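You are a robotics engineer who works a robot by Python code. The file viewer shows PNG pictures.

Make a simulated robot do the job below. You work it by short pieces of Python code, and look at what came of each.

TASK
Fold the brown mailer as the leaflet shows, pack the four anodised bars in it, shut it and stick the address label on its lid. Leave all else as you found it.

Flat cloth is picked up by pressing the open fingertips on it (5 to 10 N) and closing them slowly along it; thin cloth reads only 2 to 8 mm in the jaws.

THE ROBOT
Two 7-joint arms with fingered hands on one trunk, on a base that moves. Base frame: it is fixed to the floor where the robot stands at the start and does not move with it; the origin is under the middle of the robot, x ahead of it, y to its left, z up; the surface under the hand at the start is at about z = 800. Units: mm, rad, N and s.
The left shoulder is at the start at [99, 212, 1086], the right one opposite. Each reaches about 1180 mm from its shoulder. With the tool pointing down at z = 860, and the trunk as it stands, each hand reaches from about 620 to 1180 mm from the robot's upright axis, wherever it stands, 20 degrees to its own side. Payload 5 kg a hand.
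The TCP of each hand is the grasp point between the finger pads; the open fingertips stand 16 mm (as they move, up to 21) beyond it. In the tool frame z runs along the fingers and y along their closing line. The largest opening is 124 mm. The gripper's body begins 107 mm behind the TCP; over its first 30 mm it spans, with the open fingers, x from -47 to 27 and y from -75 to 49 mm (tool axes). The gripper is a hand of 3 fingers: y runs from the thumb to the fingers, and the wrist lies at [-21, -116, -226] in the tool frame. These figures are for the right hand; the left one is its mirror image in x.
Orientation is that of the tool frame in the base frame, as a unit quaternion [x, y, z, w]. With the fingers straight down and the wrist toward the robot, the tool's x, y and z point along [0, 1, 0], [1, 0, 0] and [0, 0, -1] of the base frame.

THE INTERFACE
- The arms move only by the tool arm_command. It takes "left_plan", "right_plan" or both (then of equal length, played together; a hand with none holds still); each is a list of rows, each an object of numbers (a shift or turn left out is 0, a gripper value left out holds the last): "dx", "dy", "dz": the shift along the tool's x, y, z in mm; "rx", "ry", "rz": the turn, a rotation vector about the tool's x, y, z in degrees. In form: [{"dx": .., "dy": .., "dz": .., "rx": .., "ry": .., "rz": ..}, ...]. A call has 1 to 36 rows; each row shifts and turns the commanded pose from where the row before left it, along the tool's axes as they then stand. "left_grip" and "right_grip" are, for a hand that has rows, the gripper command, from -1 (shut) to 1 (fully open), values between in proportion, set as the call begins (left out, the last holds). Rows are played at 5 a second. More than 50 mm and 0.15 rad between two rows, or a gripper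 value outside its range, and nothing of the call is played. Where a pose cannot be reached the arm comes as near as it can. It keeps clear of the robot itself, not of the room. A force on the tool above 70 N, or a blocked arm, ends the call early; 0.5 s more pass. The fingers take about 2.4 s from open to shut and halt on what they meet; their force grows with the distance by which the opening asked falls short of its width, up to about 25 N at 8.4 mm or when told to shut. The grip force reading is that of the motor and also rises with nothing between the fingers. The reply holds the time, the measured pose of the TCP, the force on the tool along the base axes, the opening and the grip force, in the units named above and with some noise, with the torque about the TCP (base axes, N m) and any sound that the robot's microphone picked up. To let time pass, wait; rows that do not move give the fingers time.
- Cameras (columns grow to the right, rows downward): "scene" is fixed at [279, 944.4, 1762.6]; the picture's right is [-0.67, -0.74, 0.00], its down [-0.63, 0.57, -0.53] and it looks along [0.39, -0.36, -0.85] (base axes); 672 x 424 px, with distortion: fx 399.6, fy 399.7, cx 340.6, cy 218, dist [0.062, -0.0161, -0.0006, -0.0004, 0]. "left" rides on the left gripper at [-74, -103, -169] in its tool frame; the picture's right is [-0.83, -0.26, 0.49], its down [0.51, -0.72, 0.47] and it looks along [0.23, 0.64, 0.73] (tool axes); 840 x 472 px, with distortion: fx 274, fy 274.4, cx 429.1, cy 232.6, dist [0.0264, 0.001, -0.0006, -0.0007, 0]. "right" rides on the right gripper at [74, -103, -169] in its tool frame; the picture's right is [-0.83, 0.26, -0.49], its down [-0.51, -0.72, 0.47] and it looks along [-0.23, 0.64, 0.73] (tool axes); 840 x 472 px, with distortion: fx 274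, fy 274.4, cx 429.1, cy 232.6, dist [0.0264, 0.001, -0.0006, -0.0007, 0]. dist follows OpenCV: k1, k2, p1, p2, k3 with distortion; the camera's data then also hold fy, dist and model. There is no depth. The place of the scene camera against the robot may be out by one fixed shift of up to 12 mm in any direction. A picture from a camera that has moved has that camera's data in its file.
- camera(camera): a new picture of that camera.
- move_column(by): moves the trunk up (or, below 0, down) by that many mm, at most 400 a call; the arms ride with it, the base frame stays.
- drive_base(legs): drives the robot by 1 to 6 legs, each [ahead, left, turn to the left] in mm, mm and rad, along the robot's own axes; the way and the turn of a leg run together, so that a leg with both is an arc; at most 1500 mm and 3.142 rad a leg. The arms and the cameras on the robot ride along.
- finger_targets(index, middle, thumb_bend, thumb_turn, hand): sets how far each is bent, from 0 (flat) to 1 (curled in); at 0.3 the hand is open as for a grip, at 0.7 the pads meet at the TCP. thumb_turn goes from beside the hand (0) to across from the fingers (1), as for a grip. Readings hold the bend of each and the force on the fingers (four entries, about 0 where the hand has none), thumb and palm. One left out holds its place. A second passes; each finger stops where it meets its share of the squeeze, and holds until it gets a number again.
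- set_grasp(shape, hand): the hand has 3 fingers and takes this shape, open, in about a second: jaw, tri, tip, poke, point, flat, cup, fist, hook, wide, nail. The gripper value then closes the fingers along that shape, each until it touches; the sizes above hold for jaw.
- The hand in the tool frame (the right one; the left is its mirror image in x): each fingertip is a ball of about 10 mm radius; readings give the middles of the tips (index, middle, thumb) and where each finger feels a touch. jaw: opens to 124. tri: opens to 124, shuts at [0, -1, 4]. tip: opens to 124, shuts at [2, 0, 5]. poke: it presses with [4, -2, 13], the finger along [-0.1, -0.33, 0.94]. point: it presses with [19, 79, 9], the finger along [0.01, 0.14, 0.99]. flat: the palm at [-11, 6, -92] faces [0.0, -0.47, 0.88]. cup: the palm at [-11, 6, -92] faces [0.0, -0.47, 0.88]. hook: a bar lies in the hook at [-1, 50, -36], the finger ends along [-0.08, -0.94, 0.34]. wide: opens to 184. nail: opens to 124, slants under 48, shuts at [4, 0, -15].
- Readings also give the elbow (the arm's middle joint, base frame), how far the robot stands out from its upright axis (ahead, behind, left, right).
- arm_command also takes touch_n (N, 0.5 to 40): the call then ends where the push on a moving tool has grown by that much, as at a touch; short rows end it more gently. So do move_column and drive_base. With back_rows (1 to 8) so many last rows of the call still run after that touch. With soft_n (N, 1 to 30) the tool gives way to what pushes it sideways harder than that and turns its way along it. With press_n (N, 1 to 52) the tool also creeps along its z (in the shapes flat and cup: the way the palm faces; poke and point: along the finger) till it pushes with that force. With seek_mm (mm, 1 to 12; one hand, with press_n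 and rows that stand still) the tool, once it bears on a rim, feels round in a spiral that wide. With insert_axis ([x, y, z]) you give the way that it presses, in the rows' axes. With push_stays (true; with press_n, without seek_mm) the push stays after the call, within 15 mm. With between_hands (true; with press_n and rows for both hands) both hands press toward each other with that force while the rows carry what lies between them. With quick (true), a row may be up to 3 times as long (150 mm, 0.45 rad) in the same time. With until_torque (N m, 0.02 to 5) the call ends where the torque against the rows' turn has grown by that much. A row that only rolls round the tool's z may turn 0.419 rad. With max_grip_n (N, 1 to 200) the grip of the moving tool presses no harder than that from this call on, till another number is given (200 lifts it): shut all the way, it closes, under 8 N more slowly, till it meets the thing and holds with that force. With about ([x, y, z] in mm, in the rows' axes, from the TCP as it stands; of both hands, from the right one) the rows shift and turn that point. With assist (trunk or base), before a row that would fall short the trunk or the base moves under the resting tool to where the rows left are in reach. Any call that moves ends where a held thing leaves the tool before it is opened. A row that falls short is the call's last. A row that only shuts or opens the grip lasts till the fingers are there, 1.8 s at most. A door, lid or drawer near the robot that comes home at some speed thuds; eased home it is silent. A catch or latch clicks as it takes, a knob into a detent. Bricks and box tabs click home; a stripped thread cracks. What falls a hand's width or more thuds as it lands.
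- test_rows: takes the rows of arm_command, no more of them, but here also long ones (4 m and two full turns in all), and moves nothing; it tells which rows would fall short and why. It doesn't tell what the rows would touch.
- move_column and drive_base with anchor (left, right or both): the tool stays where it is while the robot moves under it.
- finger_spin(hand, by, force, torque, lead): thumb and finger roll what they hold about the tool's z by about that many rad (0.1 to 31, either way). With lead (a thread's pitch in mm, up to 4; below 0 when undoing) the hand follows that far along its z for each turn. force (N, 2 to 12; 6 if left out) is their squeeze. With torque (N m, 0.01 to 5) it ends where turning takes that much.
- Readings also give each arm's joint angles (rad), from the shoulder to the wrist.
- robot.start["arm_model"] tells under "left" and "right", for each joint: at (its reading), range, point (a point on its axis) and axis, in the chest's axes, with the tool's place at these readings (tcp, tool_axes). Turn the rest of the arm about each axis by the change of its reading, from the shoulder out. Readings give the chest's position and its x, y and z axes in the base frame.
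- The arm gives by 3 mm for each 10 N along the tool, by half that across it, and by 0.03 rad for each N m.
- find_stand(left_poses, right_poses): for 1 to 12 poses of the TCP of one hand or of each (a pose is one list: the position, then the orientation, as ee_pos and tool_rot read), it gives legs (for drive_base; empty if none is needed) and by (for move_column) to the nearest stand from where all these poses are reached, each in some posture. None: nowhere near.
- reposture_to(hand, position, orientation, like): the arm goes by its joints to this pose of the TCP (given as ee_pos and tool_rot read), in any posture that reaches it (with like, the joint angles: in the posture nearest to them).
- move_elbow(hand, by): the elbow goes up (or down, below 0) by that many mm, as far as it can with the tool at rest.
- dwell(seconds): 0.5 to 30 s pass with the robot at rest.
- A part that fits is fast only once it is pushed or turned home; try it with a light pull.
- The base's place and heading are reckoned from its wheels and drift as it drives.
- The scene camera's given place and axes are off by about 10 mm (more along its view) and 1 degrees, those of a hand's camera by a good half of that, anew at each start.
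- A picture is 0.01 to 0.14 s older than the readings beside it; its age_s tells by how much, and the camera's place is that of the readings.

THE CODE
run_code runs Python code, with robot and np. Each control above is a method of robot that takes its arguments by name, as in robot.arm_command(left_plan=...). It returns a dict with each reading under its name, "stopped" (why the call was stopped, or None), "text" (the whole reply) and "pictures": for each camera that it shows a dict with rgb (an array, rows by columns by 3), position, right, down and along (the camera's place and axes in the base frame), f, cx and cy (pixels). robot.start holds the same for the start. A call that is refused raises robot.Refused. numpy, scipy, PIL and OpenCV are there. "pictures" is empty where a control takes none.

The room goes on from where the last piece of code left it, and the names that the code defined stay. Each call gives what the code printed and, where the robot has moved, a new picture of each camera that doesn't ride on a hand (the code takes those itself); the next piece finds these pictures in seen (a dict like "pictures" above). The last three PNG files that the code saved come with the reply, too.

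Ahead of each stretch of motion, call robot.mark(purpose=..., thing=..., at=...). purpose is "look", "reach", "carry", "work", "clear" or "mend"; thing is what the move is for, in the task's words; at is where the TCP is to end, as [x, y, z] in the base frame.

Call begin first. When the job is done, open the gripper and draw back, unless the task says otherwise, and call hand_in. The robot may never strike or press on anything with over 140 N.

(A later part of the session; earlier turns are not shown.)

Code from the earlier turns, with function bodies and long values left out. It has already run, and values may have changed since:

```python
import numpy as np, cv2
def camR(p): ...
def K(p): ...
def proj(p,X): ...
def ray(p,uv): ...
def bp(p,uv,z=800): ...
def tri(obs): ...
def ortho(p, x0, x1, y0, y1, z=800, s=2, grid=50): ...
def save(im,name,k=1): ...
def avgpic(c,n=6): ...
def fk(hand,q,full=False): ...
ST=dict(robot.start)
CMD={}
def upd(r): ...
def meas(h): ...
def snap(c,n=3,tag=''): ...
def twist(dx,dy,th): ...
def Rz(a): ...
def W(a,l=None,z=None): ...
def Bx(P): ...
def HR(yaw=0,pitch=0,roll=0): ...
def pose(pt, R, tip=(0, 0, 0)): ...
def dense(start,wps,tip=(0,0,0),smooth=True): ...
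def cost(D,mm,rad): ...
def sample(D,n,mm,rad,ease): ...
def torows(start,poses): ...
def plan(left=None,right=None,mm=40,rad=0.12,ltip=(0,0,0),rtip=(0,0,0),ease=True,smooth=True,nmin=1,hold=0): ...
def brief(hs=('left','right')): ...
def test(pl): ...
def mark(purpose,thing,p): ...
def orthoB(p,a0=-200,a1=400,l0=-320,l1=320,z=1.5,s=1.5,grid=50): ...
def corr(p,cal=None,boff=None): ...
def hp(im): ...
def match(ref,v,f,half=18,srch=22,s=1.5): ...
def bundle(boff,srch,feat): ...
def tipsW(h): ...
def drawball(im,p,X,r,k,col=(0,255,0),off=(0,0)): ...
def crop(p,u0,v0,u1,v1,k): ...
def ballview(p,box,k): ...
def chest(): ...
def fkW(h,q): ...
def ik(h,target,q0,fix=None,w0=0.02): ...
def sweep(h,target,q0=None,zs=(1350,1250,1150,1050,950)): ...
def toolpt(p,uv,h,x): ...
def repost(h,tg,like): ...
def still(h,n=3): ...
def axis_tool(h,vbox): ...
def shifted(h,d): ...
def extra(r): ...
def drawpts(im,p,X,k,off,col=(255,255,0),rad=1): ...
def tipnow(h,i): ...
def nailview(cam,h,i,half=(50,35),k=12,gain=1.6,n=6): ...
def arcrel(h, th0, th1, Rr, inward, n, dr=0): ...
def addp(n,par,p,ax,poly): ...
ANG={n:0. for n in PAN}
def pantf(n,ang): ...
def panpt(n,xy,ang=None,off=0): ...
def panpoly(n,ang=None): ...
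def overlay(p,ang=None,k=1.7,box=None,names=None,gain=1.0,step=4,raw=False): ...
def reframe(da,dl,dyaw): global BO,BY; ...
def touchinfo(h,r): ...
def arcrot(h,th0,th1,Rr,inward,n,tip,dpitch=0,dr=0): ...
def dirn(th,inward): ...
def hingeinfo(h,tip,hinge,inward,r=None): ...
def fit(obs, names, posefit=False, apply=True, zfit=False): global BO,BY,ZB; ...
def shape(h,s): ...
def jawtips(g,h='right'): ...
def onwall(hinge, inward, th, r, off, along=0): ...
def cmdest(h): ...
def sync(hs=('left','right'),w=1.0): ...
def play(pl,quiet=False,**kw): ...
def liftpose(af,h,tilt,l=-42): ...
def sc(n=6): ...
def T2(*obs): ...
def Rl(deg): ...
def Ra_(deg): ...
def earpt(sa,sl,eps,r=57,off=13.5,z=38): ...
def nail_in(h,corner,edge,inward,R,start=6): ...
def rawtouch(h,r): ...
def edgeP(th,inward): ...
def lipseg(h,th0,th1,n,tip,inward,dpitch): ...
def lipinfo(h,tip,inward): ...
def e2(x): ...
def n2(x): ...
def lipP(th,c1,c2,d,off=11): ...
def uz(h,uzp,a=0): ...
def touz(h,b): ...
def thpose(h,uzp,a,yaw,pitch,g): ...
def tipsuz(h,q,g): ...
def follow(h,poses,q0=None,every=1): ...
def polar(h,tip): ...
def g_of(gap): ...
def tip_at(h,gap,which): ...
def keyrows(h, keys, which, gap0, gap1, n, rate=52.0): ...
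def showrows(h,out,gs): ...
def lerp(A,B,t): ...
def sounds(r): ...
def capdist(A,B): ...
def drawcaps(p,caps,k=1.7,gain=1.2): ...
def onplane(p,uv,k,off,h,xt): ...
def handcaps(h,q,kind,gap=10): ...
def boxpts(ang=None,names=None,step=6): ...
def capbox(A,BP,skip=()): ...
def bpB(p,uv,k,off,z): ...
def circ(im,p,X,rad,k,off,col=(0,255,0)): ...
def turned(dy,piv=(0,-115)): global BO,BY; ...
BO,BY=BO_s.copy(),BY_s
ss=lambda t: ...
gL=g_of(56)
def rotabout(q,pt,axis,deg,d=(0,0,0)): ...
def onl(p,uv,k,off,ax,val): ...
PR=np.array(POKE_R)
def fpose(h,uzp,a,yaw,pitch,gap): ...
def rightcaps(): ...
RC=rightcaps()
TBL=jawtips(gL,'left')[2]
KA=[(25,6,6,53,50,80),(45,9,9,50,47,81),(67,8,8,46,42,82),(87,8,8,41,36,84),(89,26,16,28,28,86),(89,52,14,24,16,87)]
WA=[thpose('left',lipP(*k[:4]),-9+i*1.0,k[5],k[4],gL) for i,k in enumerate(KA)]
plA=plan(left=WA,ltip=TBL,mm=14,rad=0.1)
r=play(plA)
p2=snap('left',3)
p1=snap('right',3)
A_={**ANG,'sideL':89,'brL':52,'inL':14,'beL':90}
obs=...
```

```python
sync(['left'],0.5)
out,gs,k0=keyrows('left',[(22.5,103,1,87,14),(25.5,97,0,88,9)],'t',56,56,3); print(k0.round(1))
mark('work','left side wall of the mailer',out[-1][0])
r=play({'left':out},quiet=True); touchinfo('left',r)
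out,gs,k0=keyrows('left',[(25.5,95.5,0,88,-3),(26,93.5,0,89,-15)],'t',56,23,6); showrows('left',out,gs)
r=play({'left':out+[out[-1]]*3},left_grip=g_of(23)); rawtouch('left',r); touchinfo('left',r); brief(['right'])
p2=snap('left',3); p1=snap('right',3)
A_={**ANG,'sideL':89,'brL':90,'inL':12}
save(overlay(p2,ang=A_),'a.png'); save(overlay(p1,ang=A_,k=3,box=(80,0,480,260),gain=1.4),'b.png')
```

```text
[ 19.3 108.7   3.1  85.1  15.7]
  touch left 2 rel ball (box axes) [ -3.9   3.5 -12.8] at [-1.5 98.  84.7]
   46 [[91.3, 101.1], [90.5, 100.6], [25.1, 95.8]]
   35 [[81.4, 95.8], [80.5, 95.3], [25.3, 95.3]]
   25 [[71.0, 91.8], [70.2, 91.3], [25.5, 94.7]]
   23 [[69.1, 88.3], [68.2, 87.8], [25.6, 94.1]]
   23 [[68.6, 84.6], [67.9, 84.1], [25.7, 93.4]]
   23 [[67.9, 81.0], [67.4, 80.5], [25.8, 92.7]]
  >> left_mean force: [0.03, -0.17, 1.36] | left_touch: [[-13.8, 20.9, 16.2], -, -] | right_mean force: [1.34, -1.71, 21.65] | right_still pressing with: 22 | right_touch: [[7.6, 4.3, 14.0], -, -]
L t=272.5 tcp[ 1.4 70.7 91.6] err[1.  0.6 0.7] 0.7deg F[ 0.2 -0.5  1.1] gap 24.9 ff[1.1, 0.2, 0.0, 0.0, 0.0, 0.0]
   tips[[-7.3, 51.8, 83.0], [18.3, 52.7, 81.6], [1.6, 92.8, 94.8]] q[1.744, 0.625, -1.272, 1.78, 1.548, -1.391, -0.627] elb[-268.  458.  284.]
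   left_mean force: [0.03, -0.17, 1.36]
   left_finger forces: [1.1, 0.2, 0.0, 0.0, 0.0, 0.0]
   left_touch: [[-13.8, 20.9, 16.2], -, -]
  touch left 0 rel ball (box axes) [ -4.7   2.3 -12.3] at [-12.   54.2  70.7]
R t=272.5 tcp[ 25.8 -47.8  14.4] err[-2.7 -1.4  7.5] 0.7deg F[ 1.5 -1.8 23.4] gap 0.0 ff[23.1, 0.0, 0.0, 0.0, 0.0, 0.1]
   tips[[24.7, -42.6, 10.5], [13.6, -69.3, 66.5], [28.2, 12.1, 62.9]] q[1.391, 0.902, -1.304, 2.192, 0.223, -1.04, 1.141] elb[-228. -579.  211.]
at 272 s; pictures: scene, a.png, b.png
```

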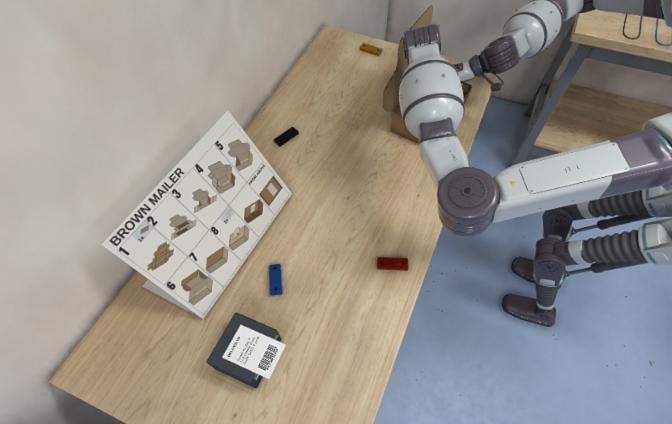

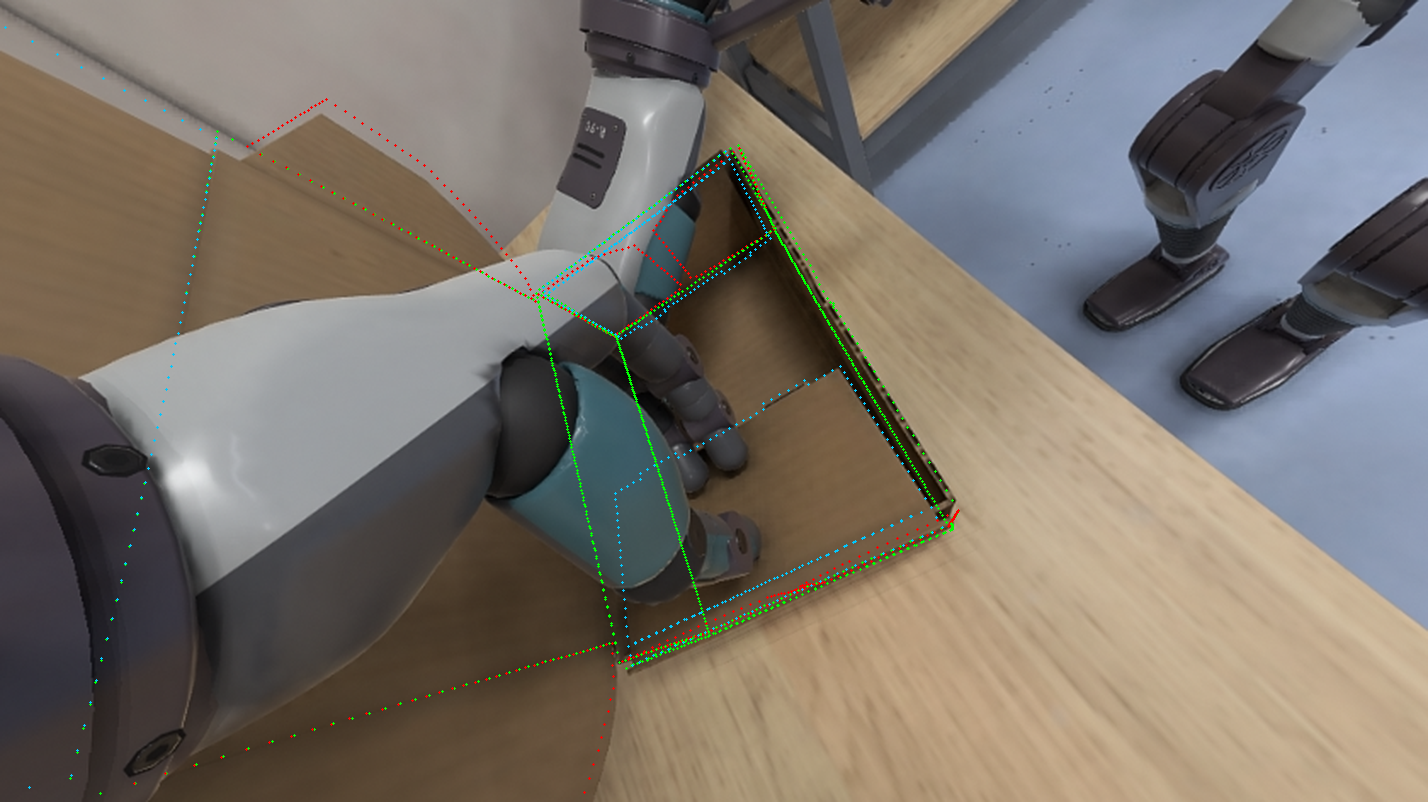

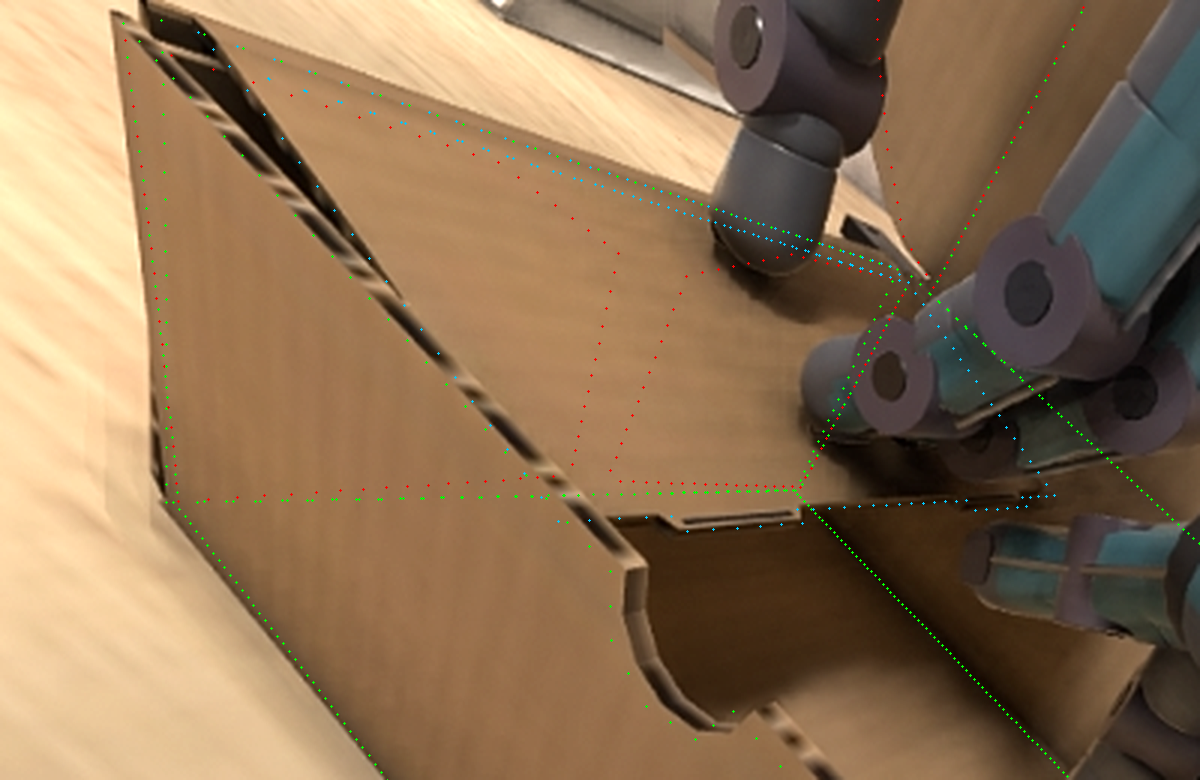

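```python
out,gs,k0=keyrows('left',[(66,81.5,0,89,-14),(66,80,0,89,-11),(65,77,-1,89,-3),(63,72,-1,89,6)],'f',24,68,9); print(k0.round(1)); showrows('left',out,gs)
mark('work','left side wall of the mailer',out[-1][0])
r=play({'left':out},left_grip=g_of(68)); rawtouch('left',r); touchinfo('left',r)
p2=snap('left',3); p1=snap('right',3)
A_={**ANG,'sideL':89,'brL':98,'inL':14}
save(overlay(p2,ang=A_),'a.png'); save(overlay(p1,ang=A_,k=3,box=(80,0,480,260),gain=1.4),'b.png')
```

```text
[ 67.8  80.5   1.2  89.  -14.8]
   34 [[67.0, 81.8], [66.4, 81.3], [13.7, 96.1]]
   45 [[66.3, 82.0], [65.8, 81.5], [2.9, 98.5]]
   55 [[66.3, 81.8], [65.7, 81.3], [-7.5, 99.8]]
   66 [[66.3, 81.0], [65.7, 80.5], [-18.1, 99.3]]
   68 [[66.2, 80.0], [65.7, 79.5], [-21.2, 95.5]]
   68 [[65.7, 78.7], [65.2, 78.2], [-22.5, 88.5]]
   68 [[65.0, 77.1], [64.6, 76.6], [-23.7, 80.8]]
   68 [[64.2, 75.0], [63.7, 74.5], [-24.5, 72.6]]
   68 [[63.1, 72.5], [62.7, 72.0], [-25.2, 63.8]]
  >> left_touch: [-, [12.9, 41.8, 15.6], -] | right_still pressing with: 22 | right_touch: [[7.7, 5.3, 13.7], -, -]
L t=274.9 tcp[ -2.3 100.9  71.4] err[-0.5  1.3 -1. ] 0.4deg F[-0.5 -1.5  1.2] gap 68.0 ff[0.0, 1.2, 0.1, 0.1, 0.0, 0.0]
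   tips[[-10.7, 57.7, 71.4], [14.9, 57.7, 71.3], [-3.5, 144.9, 63.9]] q[1.564, 0.763, -1.122, 1.745, 1.799, -1.203, -0.918] elb[-334.  501.  236.]
   left_finger forces: [0.0, 1.2, 0.1, 0.1, 0.0, 0.0]
   left_touch: [-, [12.9, 41.8, 15.6], -]
  touch left 1 rel ball (box axes) [ -3.6   0.1 -10.7] at [11.3 57.8 60.6]
at 275 s; pictures: scene, a.png, b.png
```

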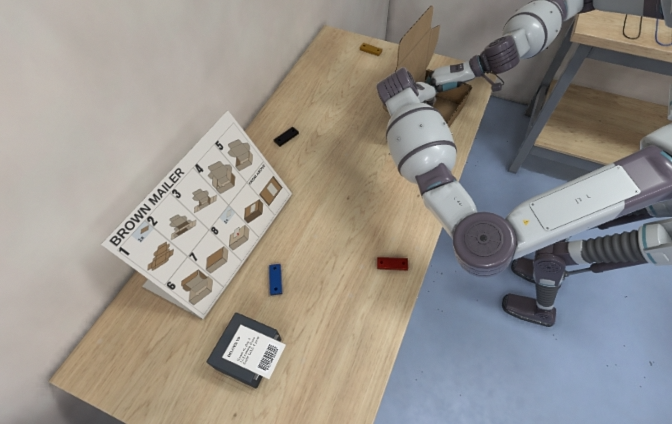

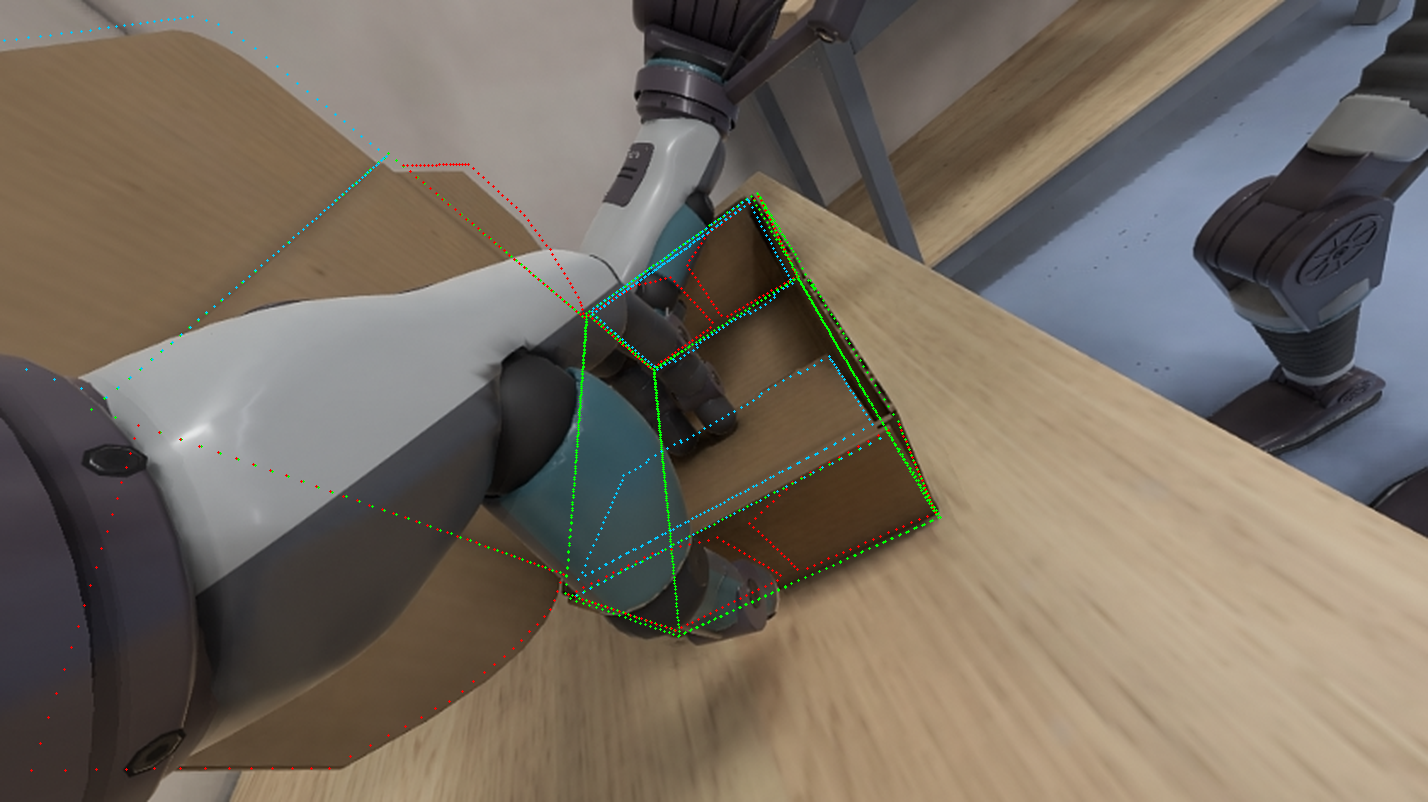

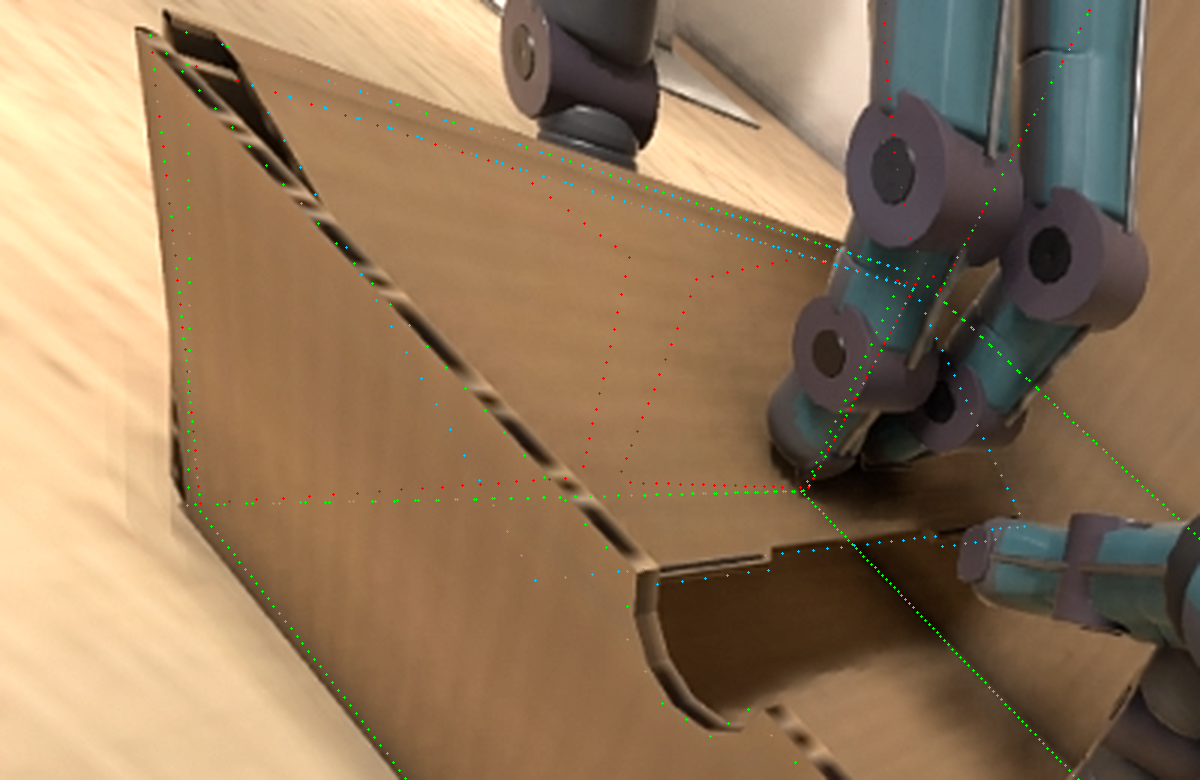

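```python
sync(['left'],0.5)
KK=[(20,61,5),(19.5,52,3),(16,42,2),(11.5,32,1),(7,24,0),(4.5,19,0),(4,17.5,0),(4,17.5,0),(4,17.5,0)]
rows=[pose(uz('left',(u,z),-3),HR(-89.5,pt),(0,0,4)) for u,z,pt in KK]
for i,q in enumerate(rows): gp=max(10,68-10.4*(i+1)); print(tipsuz('left',q,g_of(gp)),capdist(handcaps('left',q,'jaw',gp),rightcaps())[0])
mark('work','left side wall of the mailer',rows[-1][0])
r=play({'left':rows},left_grip=-1,max_grip_n=9); print(sounds(r)); rawtouch('left',r); touchinfo('left',r); print(ST['left_fingertips'])
p2=snap('left',3); p1=snap('right',3)
save(np.clip(crop(p1,80,0,480,260,3)*1.5,0,255).astype(np.uint8),'b.png'); save(np.clip(crop(p2,260,100,620,380,3.4)*1.5,0,255).astype(np.uint8),'a.png')
```

```text
[[59.1, 63.9], [58.9, 63.4], [-18.9, 57.6]] 17.3
[[53.5, 53.3], [53.3, 52.8], [-14.4, 50.2]] 17.2
[[44.8, 42.5], [44.6, 42.0], [-12.7, 41.0]] 18.5
[[35.1, 31.9], [34.9, 31.4], [-12.0, 31.6]] 18.2
[[25.4, 23.5], [25.2, 23.0], [-11.3, 24.0]] 21.3
[[19.9, 18.5], [19.7, 18.0], [-10.8, 19.0]] 24.5
[[19.4, 17.0], [19.2, 16.5], [-11.3, 17.5]] 24.9
[[19.4, 17.0], [19.2, 16.5], [-11.3, 17.5]] 24.9
[[19.4, 17.0], [19.2, 16.5], [-11.3, 17.5]] 24.9
  >> left_mean force: [0.41, -1.3, 0.92] | left_touch: [[-7.7, 31.7, 9.0], -, -] | right_mean force: [-4.69, 1.37, 21.13] | right_still pressing with: 22 | right_touch: [[8.4, 4.6, 13.3], -, -]
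L t=277.2 tcp[ -3.1 113.1  22.1] err[-0.1 -0.9  0.6] 0.3deg F[-0.2 -1.6  1.8] gap 48.2 ff[1.4, 0.1, 0.0, 0.0, 0.1, 0.0]
   tips[[-10.9, 74.3, 17.4], [13.7, 72.4, 17.5], [-2.4, 139.6, 18.3]] q[1.564, 0.752, -1.192, 1.726, 1.703, -1.208, -0.911] elb[-333.  497.  233.]
[]
   left_mean force: [0.41, -1.3, 0.92]
   left_finger forces: [1.4, 0.1, 0.0, 0.0, 0.1, 0.0]
   left_touch: [[-7.7, 31.7, 9.0], -, -]
  touch left 0 rel ball (box axes) [ 0.4  7.  -4.1] at [-10.5  81.3  13.2]
[[-8.2, 38.7, 4.9], [16.4, 40.9, 4.7], [1.0, -26.5, 3.7]]
at 278 s; pictures: scene, b.png, a.png
```

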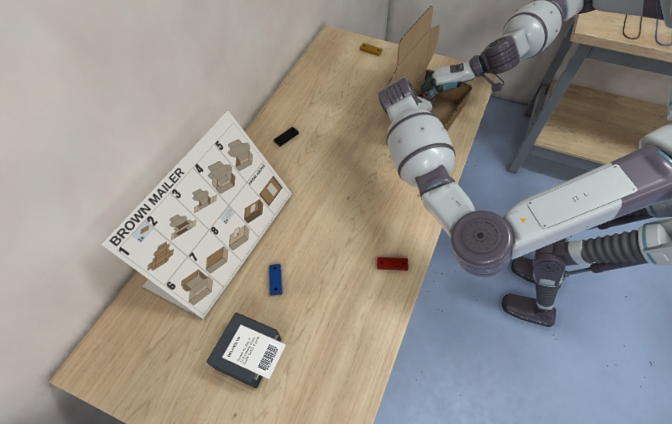

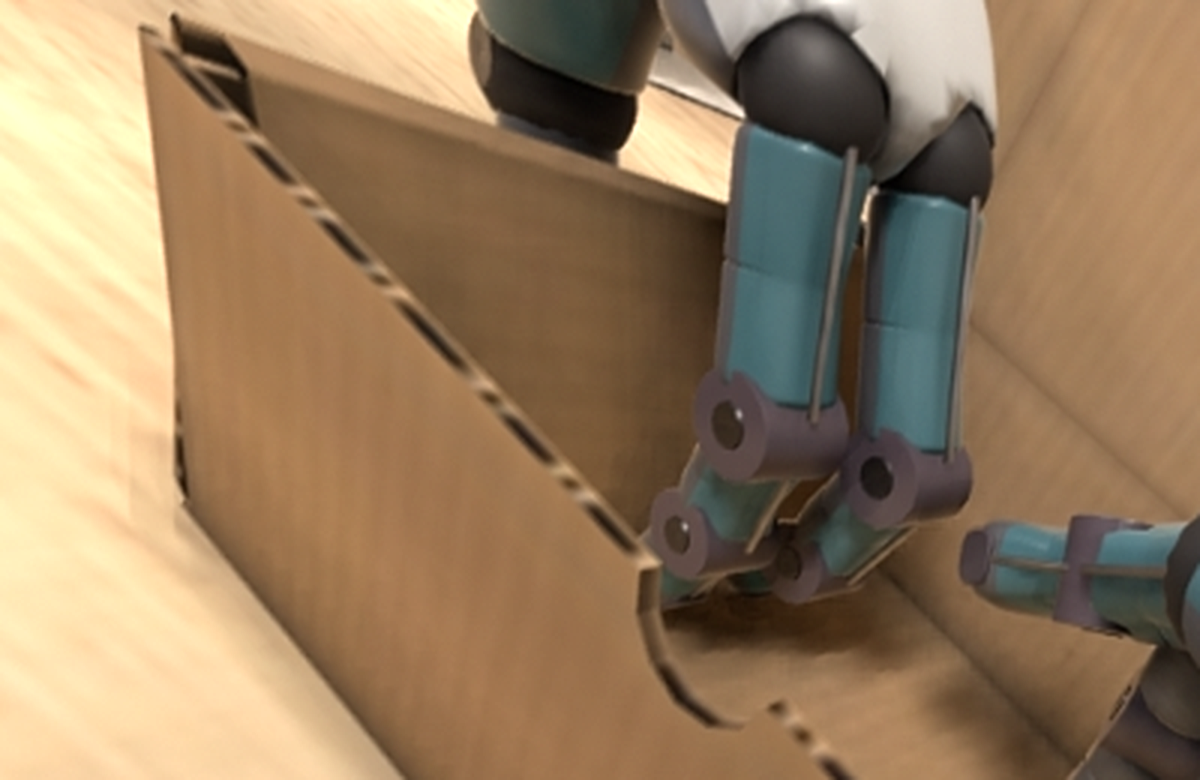

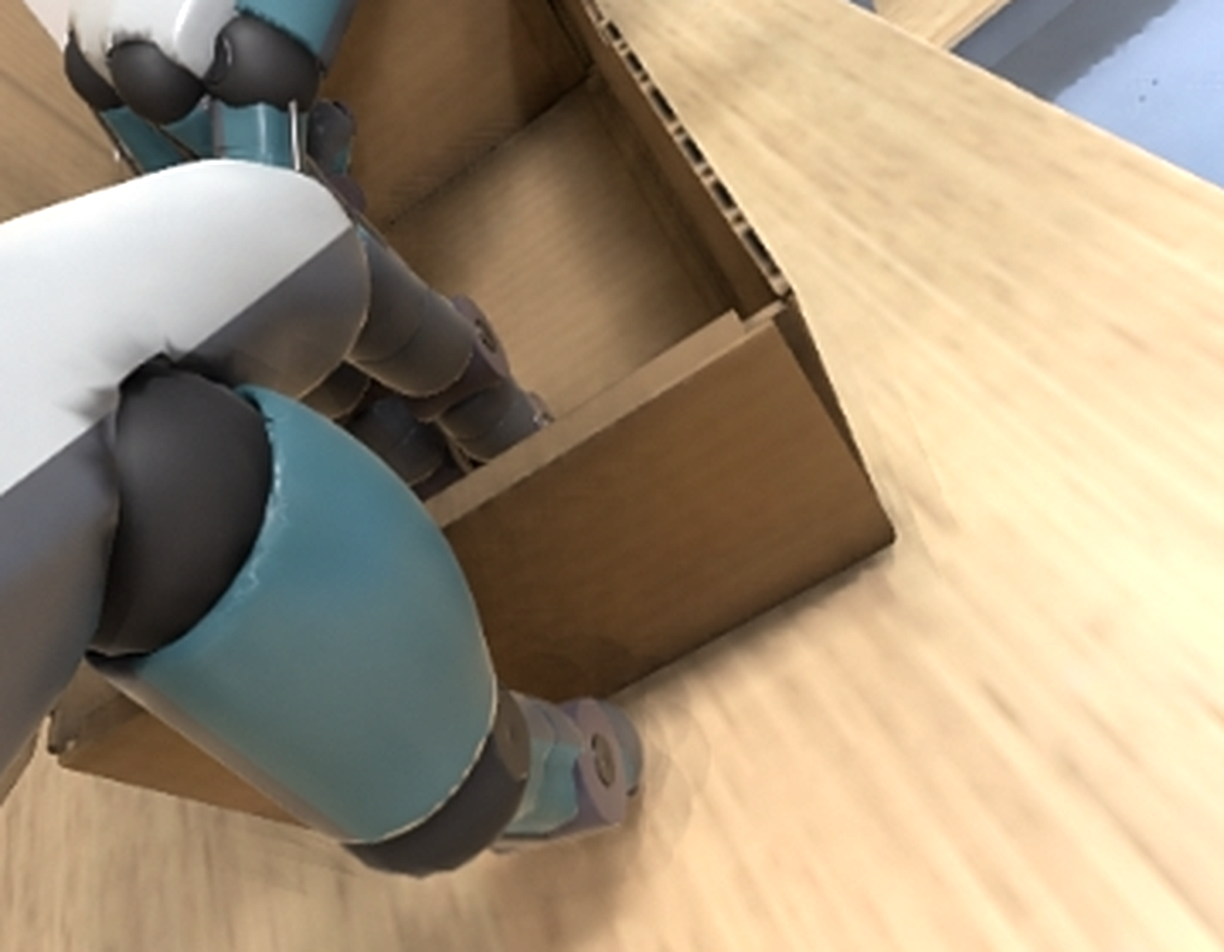

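```python
q=shifted('left',(0,0.5,1.5))
r=play({'left':[q]*8},left_grip=-1,max_grip_n=200); print(sounds(r)); rawtouch('left',r); touchinfo('left',r); print(ST['left_fingertips'])
p2=snap('left',3); p1=snap('right',3)
save(np.clip(crop(p1,80,0,480,260,3)*1.5,0,255).astype(np.uint8),'b.png'); save(np.clip(crop(p2,260,100,620,380,3.4)*1.5,0,255).astype(np.uint8),'a.png')
```

```text
>> left_mean force: [-0.88, 5.77, -1.51] | left_touch: [[-8.5, 23.4, 6.5], [16.2, 22.1, 6.4], [0.7, -3.1, 1.9]] | right_mean force: [-4.56, -1.28, 23.12] | right_still pressing with: 22 | right_touch: [[8.6, 6.0, 14.3], -, -]
L t=281.1 tcp[ -1.8 116.5  21.7] err[ 1.2  2.3 -1.3] 0.2deg F[ 0.4  7.1 -1.9] gap 30.3 ff[9.1, 1.7, 0.1, 0.0, 18.6, 0.0]
   tips[[-9.6, 86.6, 17.8], [14.7, 86.3, 17.8], [-1.4, 127.2, 20.1]] q[1.564, 0.756, -1.19, 1.726, 1.702, -1.21, -0.913] elb[-335.  495.  235.]
[]
   left_mean force: [-0.88, 5.77, -1.51]
   left_finger forces: [9.1, 1.7, 0.1, 0.0, 18.6, 0.0]
   left_touch: [[-8.5, 23.4, 6.5], [16.2, 22.1, 6.4], [0.7, -3.1, 1.9]]
  touch left 0 rel ball (box axes) [-0.5  6.4 -2.5] at [-10.   93.   15.3]
  touch left 1 rel ball (box axes) [-0.1  8.3 -2.5] at [14.6 94.6 15.3]
  touch left 2 rel ball (box axes) [ 0.3 -7.6 -0.3] at [ -1.2 119.6  19.8]
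[[-8.1, 29.8, 4.0], [16.2, 30.4, 3.9], [0.5, -10.7, 1.6]]
at 281 s; pictures: scene, b.png, a.png
```

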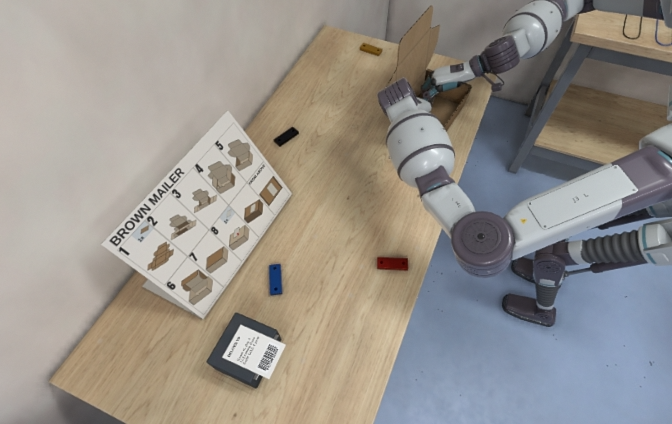

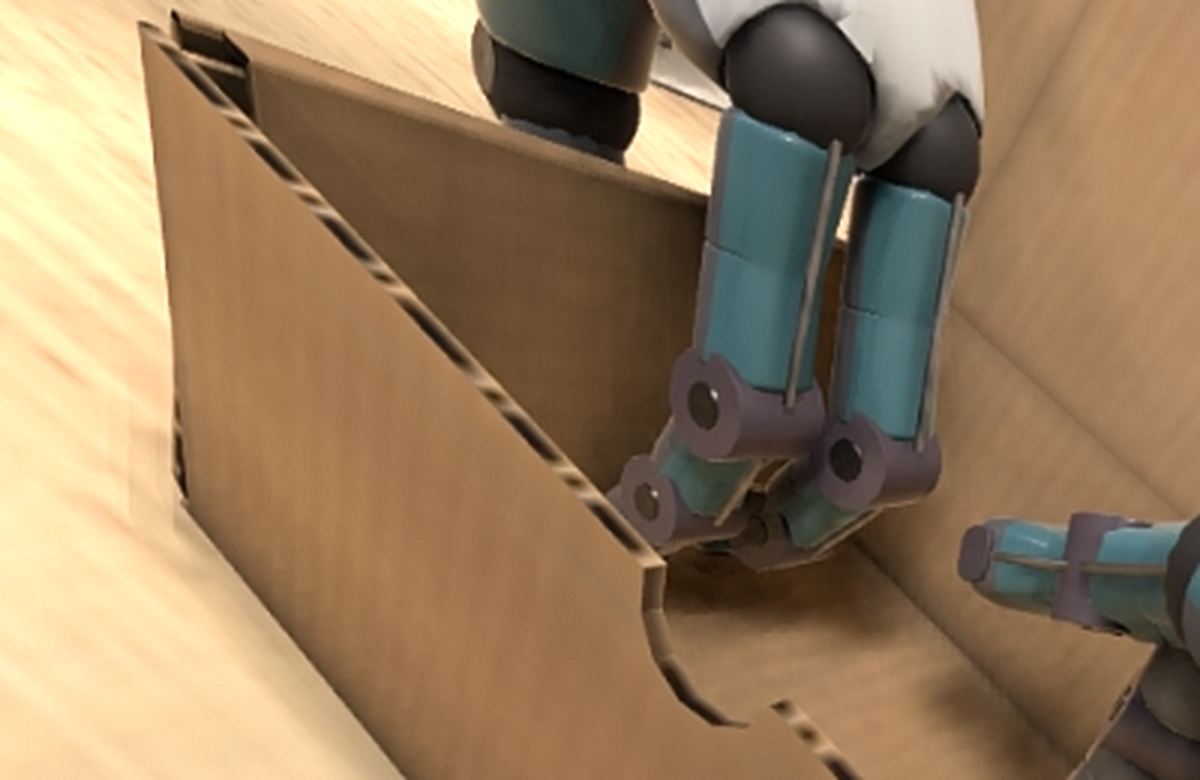

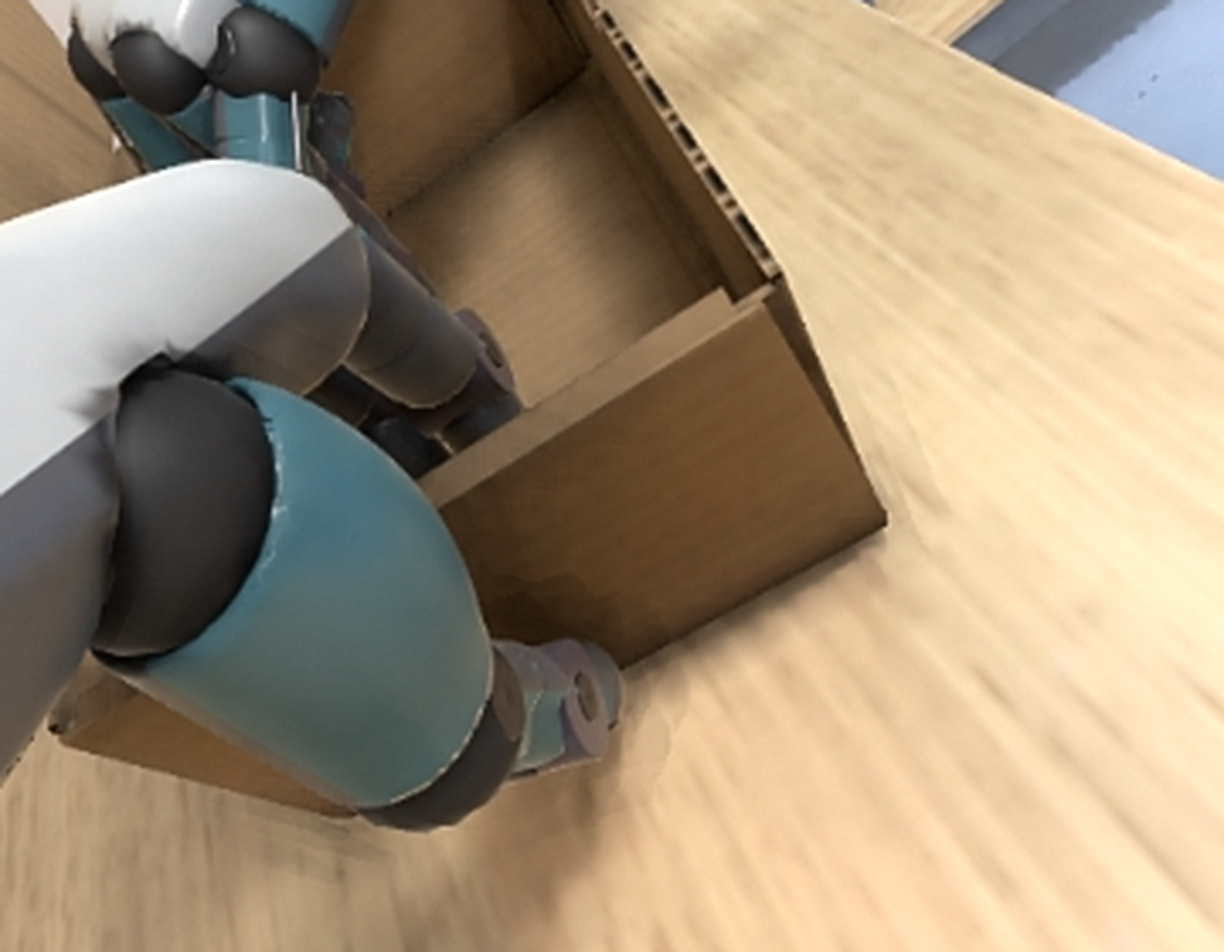

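```python
rows=[shifted('left',(0,d,z)) for d,z in [(1.5,0.7),(3,1.4),(4.5,2.1),(6,2.8),(6,3),(6,3),(6,3),(6,3)]]
mark('work','left side wall of the mailer',rows[-1][0])
r=play({'left':rows},left_grip=-1); print(sounds(r)); rawtouch('left',r); touchinfo('left',r); print(ST['left_fingertips']); brief(['right'])
p2=snap('left',3); p1=snap('right',3)
save(np.clip(crop(p1,80,0,480,260,3)*1.5,0,255).astype(np.uint8),'b.png')
```

```text
>> left_mean force: [-1.25, 6.65, -7.15] | left_touch: [[-7.9, 14.0, 4.1], [15.9, 13.5, 2.0], [-0.2, 5.1, 2.0]] | right_mean force: [-3.67, -3.98, 21.86] | right_still pressing with: 22 | right_touch: [[7.0, 4.2, 15.2], -, -]
L t=283.3 tcp[ -2.8 122.7  21.5] err[-0.3  1.9 -4.1] 0.5deg F[ 0.5  7.1 -5.9] gap 16.2 ff[9.2, 1.8, 0.1, 0.0, 17.9, 0.1]
   tips[[-9.7, 101.7, 17.5], [13.0, 100.8, 19.6], [-3.1, 125.6, 19.3]] q[1.564, 0.763, -1.187, 1.724, 1.707, -1.216, -0.92] elb[-337.  503.  234.]
[]
   left_mean force: [-1.25, 6.65, -7.15]
   left_finger forces: [9.2, 1.8, 0.1, 0.0, 17.9, 0.1]
   left_touch: [[-7.9, 14.0, 4.1], [15.9, 13.5, 2.0], [-0.2, 5.1, 2.0]]
  touch left 0 rel ball (box axes) [-0.8  6.9 -0.2] at [-10.5 108.6  17.3]
  touch left 1 rel ball (box axes) [ 0.3  8.6 -0.2] at [ 13.3 109.4  19.4]
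  touch left 2 rel ball (box axes) [ 0.2 -8.   0.1] at [ -2.9 117.6  19.5]
[[-7.2, 20.9, 3.9], [15.5, 22.1, 1.7], [-0.3, -2.9, 2.2]]
R t=283.3 tcp[ 25.6 -45.1  16.2] err[-2.9  1.3  9.3] 0.7deg F[-1.3 -2.3 21.9] gap 0.0 ff[22.5, 0.1, 0.0, 0.0, 0.0, 0.0]
   tips[[24.9, -41.2, 13.2], [13.5, -66.5, 68.3], [28.0, 16.4, 64.5]] q[1.395, 0.906, -1.299, 2.197, 0.232, -1.042, 1.138] elb[-229. -582.  210.]
at 283 s; pictures: scene, b.png
```

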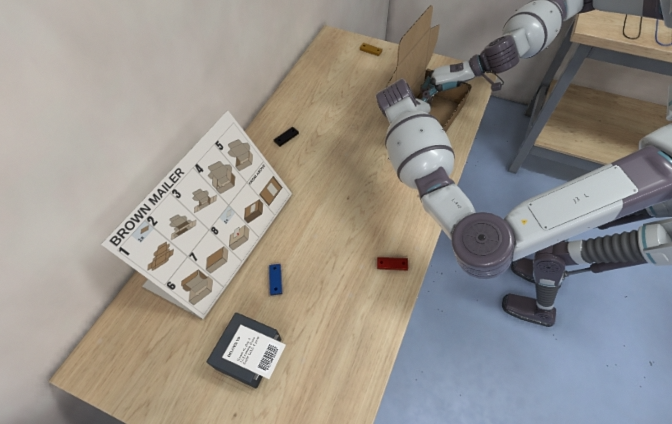

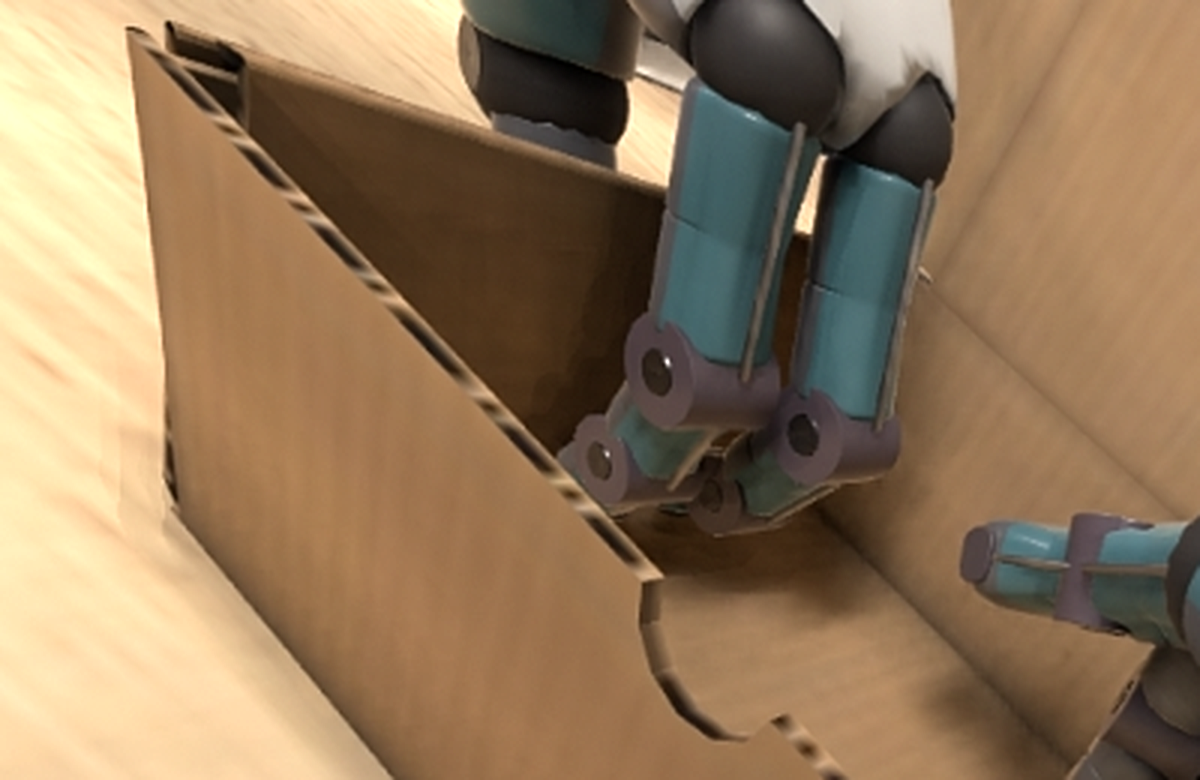

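```python
sync(['left'])
print(Bx(CMD['left'][0]).round(1))
rows=[shifted('left',(0,0.3*i,-1.7*i)) for i in range(1,6)]; rows+=[rows[-1]]*2
mark('work','left side wall of the mailer',rows[-1][0])
r=play({'left':rows}); print(sounds(r)); rawtouch('left',r); touchinfo('left',r); print(ST['left_fingertips'])
p2=snap('left',3); p1=snap('right',6)
save(np.clip(crop(p1,110,0,190,60,14)*1.8,0,255).astype(np.uint8),'b.png')
```

```text
[ -2.8 121.6  23.3]
  >> left_mean force: [-2.77, 6.51, 6.36] | left_touch: [[-8.3, 15.4, 4.1], [15.7, 14.0, 1.8], [-0.8, 4.8, 1.1]] | right_mean force: [0.11, -1.92, 21.64] | right_still pressing with: 22 | right_touch: [[7.9, 5.0, 14.7], -, -]
L t=285.2 tcp[ -1.7 123.9  20.7] err[1.2 0.8 5.9] 0.5deg F[-1.5  7.1  7. ] gap 16.3 ff[11.4, 2.7, 0.0, 0.1, 21.3, 0.0]
   tips[[-8.6, 102.9, 16.9], [14.1, 102.0, 19.0], [-1.6, 126.5, 19.3]] q[1.559, 0.764, -1.183, 1.721, 1.709, -1.213, -0.927] elb[-337.  501.  233.]
[]
   left_mean force: [-2.77, 6.51, 6.36]
   left_finger forces: [11.4, 2.7, 0.0, 0.1, 21.3, 0.0]
   left_touch: [[-8.3, 15.4, 4.1], [15.7, 14.0, 1.8], [-0.8, 4.8, 1.1]]
  touch left 0 rel ball (box axes) [-1.2  5.5 -0.2] at [ -9.8 108.4  16.6]
  touch left 1 rel ball (box axes) [ 0.1  8.1 -0.1] at [ 14.2 110.1  18.9]
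  touch left 2 rel ball (box axes) [-0.8 -7.4  0.3] at [ -2.4 119.1  19.6]
[[-7.2, 20.9, 3.9], [15.5, 22.1, 1.7], [0.1, -2.6, 1.4]]
at 285 s; pictures: scene, b.png
```

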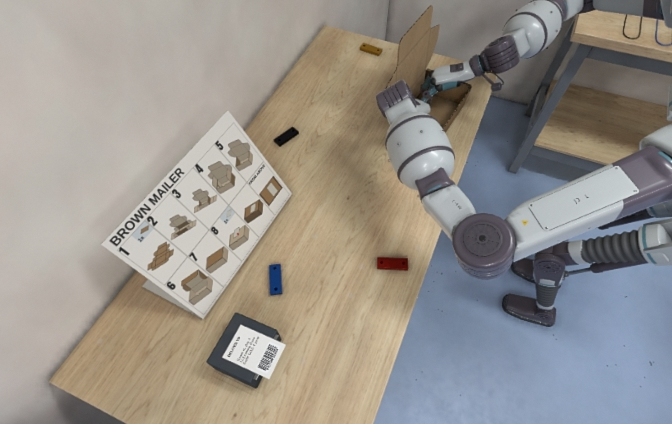

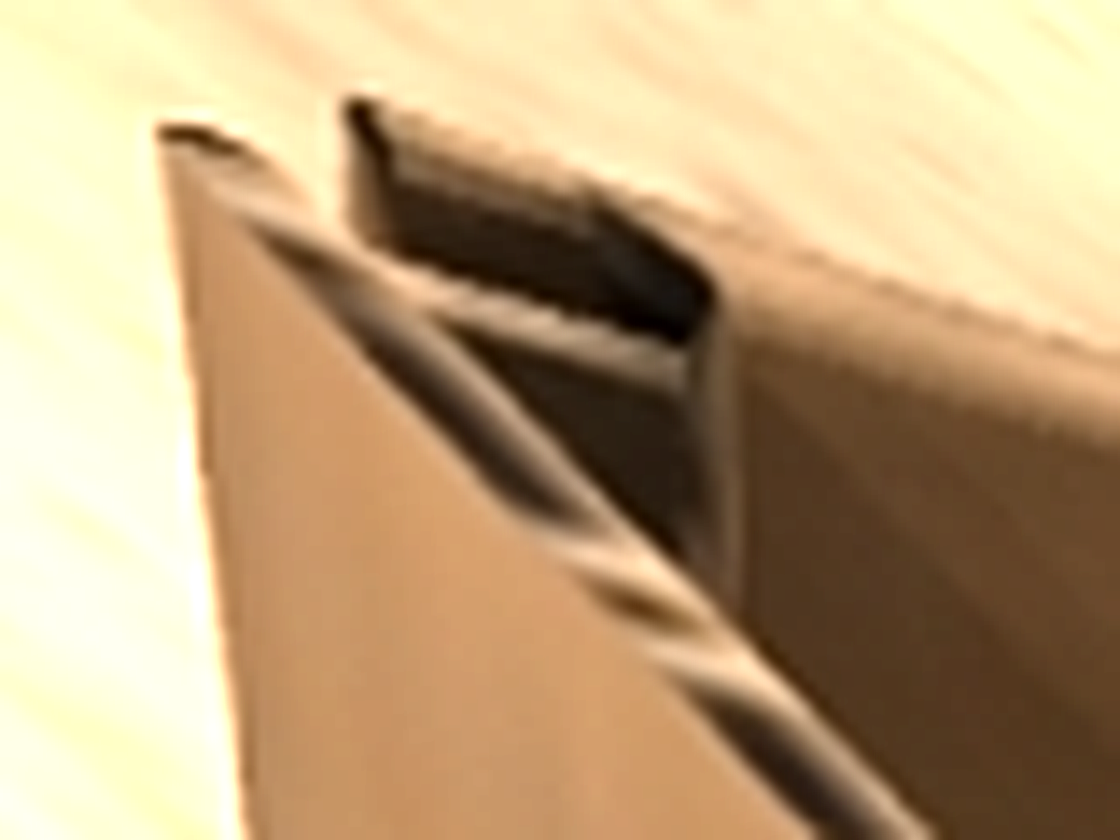

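```python
ANG.update(sideL=90,brL=80,inL=100,feL=90,beL=90); BP=boxpts()
sync()
b=Bx(CMD['right'][0]+CMD['right'][1]@PR); print(b.round(1))
CMD['right']=(CMD['right'][0]+np.array([0,0,-4.]),CMD['right'][1])
LC=handcaps('left',meas('left'),'jaw',20)
for yaw,pt in [(30,40),(40,42),(50,42)]:
    WR=[pose((b[0]-3,b[1],60),HR(28,19),PR),pose((-5,-10,116),HR((yaw+27)/2,30),PR),pose((-54,70,122),HR(yaw,pt),PR),pose((-56,108,106),HR(yaw,pt),PR)]
    pl=plan(right=WR,rtip=PR,mm=28,rad=0.1)
    print(yaw,pt,len(pl['right']),'hands',min(capdist(handcaps('right',q,'poke'),LC) for q in pl['right']),'box',min(capbox(handcaps('right',q,'poke'),BP) for q in pl['right']))
    follow('right',pl['right'],every=4)
```

```text
[ 25.8 -40.2   7. ]
30 40 12 hands (21.7, (7, 0)) box (10.7, (7, 'brL'))
   0 [ 1.4   0.9  -1.3   2.2   0.23 -1.04  1.14] err 0.0 margin 0.32 elbow [-231. -578.  209.] wrist [-123. -149.  196.]
   4 [ 1.43  0.91 -1.24  2.34  0.17 -1.13  1.19] err 0.0 margin 0.17 elbow [-225. -581.  223.] wrist [-162. -144.  259.]
   8 [ 1.33  0.74 -1.3   2.41 -0.22 -1.25  1.25] err 0.0 margin 0.10 elbow [-217. -519.  156.] wrist [-239.  -83.  229.]
   11 [ 1.31  0.62 -1.34  2.34 -0.31 -1.29  1.25] err 0.0 margin 0.18 elbow [-206. -466.  125.] wrist [-248.  -32.  207.]
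40 42 12 hands (21.6, (7, 0)) box (10.7, (7, 'brL'))
   0 [ 1.4   0.9  -1.3   2.2   0.23 -1.04  1.14] err 0.0 margin 0.32 elbow [-231. -578.  209.] wrist [-123. -149.  196.]
   4 [ 1.44  0.94 -1.24  2.33  0.2  -1.06  1.15] err 0.0 margin 0.18 elbow [-230. -589.  230.] wrist [-155. -154.  259.]
   8 [ 1.31  0.83 -1.26  2.39 -0.17 -0.99  1.22] err 0.0 margin 0.12 elbow [-234. -553.  170.] wrist [-217. -113.  222.]
   11 [ 1.28  0.7  -1.29  2.33 -0.27 -1.01  1.21] err 0.0 margin 0.19 elbow [-223. -504.  135.] wrist [-223.  -66.  198.]
50 42 12 hands (21.5, (7, 0)) box (10.7, (7, 'brL'))
   0 [ 1.4   0.9  -1.3   2.2   0.23 -1.04  1.14] err 0.0 margin 0.32 elbow [-231. -578.  210.] wrist [-123. -149.  196.]
   4 [ 1.45  0.96 -1.25  2.32  0.24 -0.97  1.11] err 0.0 margin 0.19 elbow [-234. -597.  238.] wrist [-148. -163.  259.]
   8 [ 1.32  0.89 -1.23  2.36 -0.05 -0.75  1.14] err 0.0 margin 0.16 elbow [-243. -577.  190.] wrist [-188. -139.  223.]
   11 [ 1.29  0.77 -1.25  2.29 -0.14 -0.76  1.13] err 0.0 margin 0.22 elbow [-229. -531.  153.] wrist [-191.  -92.  198.]
at 285 s; pictures: none, as the robot has not moved
```

```python
WR[-1]=pose((-56,108,110),HR(50,42),PR)
pl=plan(right=WR,rtip=PR,mm=28,rad=0.1); n=len(pl['right'])
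p0=CMD['left']; pm=meas('left'); ql=(pm[0]+Rz(BY)@np.array([0,-1,-0.5]),p0[1])
pl['left']=[lerp(p0,ql,min(1,(i+1)/3)) for i in range(n)]
mark('reach','left side wall of the mailer',WR[-1][0])
r=play(pl,right_grip=-1,left_grip=-1,max_grip_n=10)
print(sounds(r)); touchinfo('left',r); print(ST['right_fingertips'],ST['left_fingertips'])
p1=snap('right',6); p2=snap('left',6)
save(np.clip(crop(p2,380,110,560,270,6.5)*1.7,0,255).astype(np.uint8),'a.png')
save(np.clip(crop(p1,350,240,470,350,10)*1.7,0,255).astype(np.uint8),'b.png')
```

```text
>> left_touch: [[-8.1, 14.4, 5.1], [15.8, 15.4, 2.9], [0.2, 5.0, 3.4]] | heard: click, click, click, click
R t=288.2 tcp[-55.5 102.7 109.9] err[-0.8 -0.4 -2.5] 1.1deg F[ 0.7 -0.1  0.1] gap 0.0 ff[0.0, 0.0, 0.0, 0.0, 0.0, 0.0]
   tips[[-50.1, 113.1, 111.4], [-70.9, 63.9, 149.6], [-87.6, 143.1, 166.9]] q[1.309, 0.768, -1.264, 2.3, -0.108, -0.778, 1.121] elb[-220. -529.  160.]
L t=288.2 tcp[ -0.9 121.4  21.6] err[ 0.8 -1.5  1.4] 0.2deg F[0.  1.5 6.2] gap 11.7 ff[4.4, 1.5, 0.1, 0.0, 7.4, 0.0]
   tips[[-8.5, 99.4, 16.4], [14.6, 98.1, 17.9], [-1.0, 124.4, 18.1]] q[1.557, 0.763, -1.183, 1.721, 1.71, -1.213, -0.927] elb[-337.  501.  234.]
['heard: click, click, click, click']
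  touch left 0 rel ball (box axes) [-0.4  7.5  0.2] at [ -8.9 106.9  16.6]
  touch left 1 rel ball (box axes) [0.4 8.  0.8] at [ 15.  106.1  18.7]
  touch left 2 rel ball (box axes) [ 0.3 -8.1  0.1] at [ -0.7 116.3  18.2]
[[2.5, 9.6, 6.4], [-13.1, -3.9, -56.0], [50.6, 45.1, -36.2]] [[-7.8, 21.9, 5.3], [15.3, 23.4, 3.7], [0.0, -3.1, 3.5]]
at 288 s; pictures: scene, a.png, b.png
```

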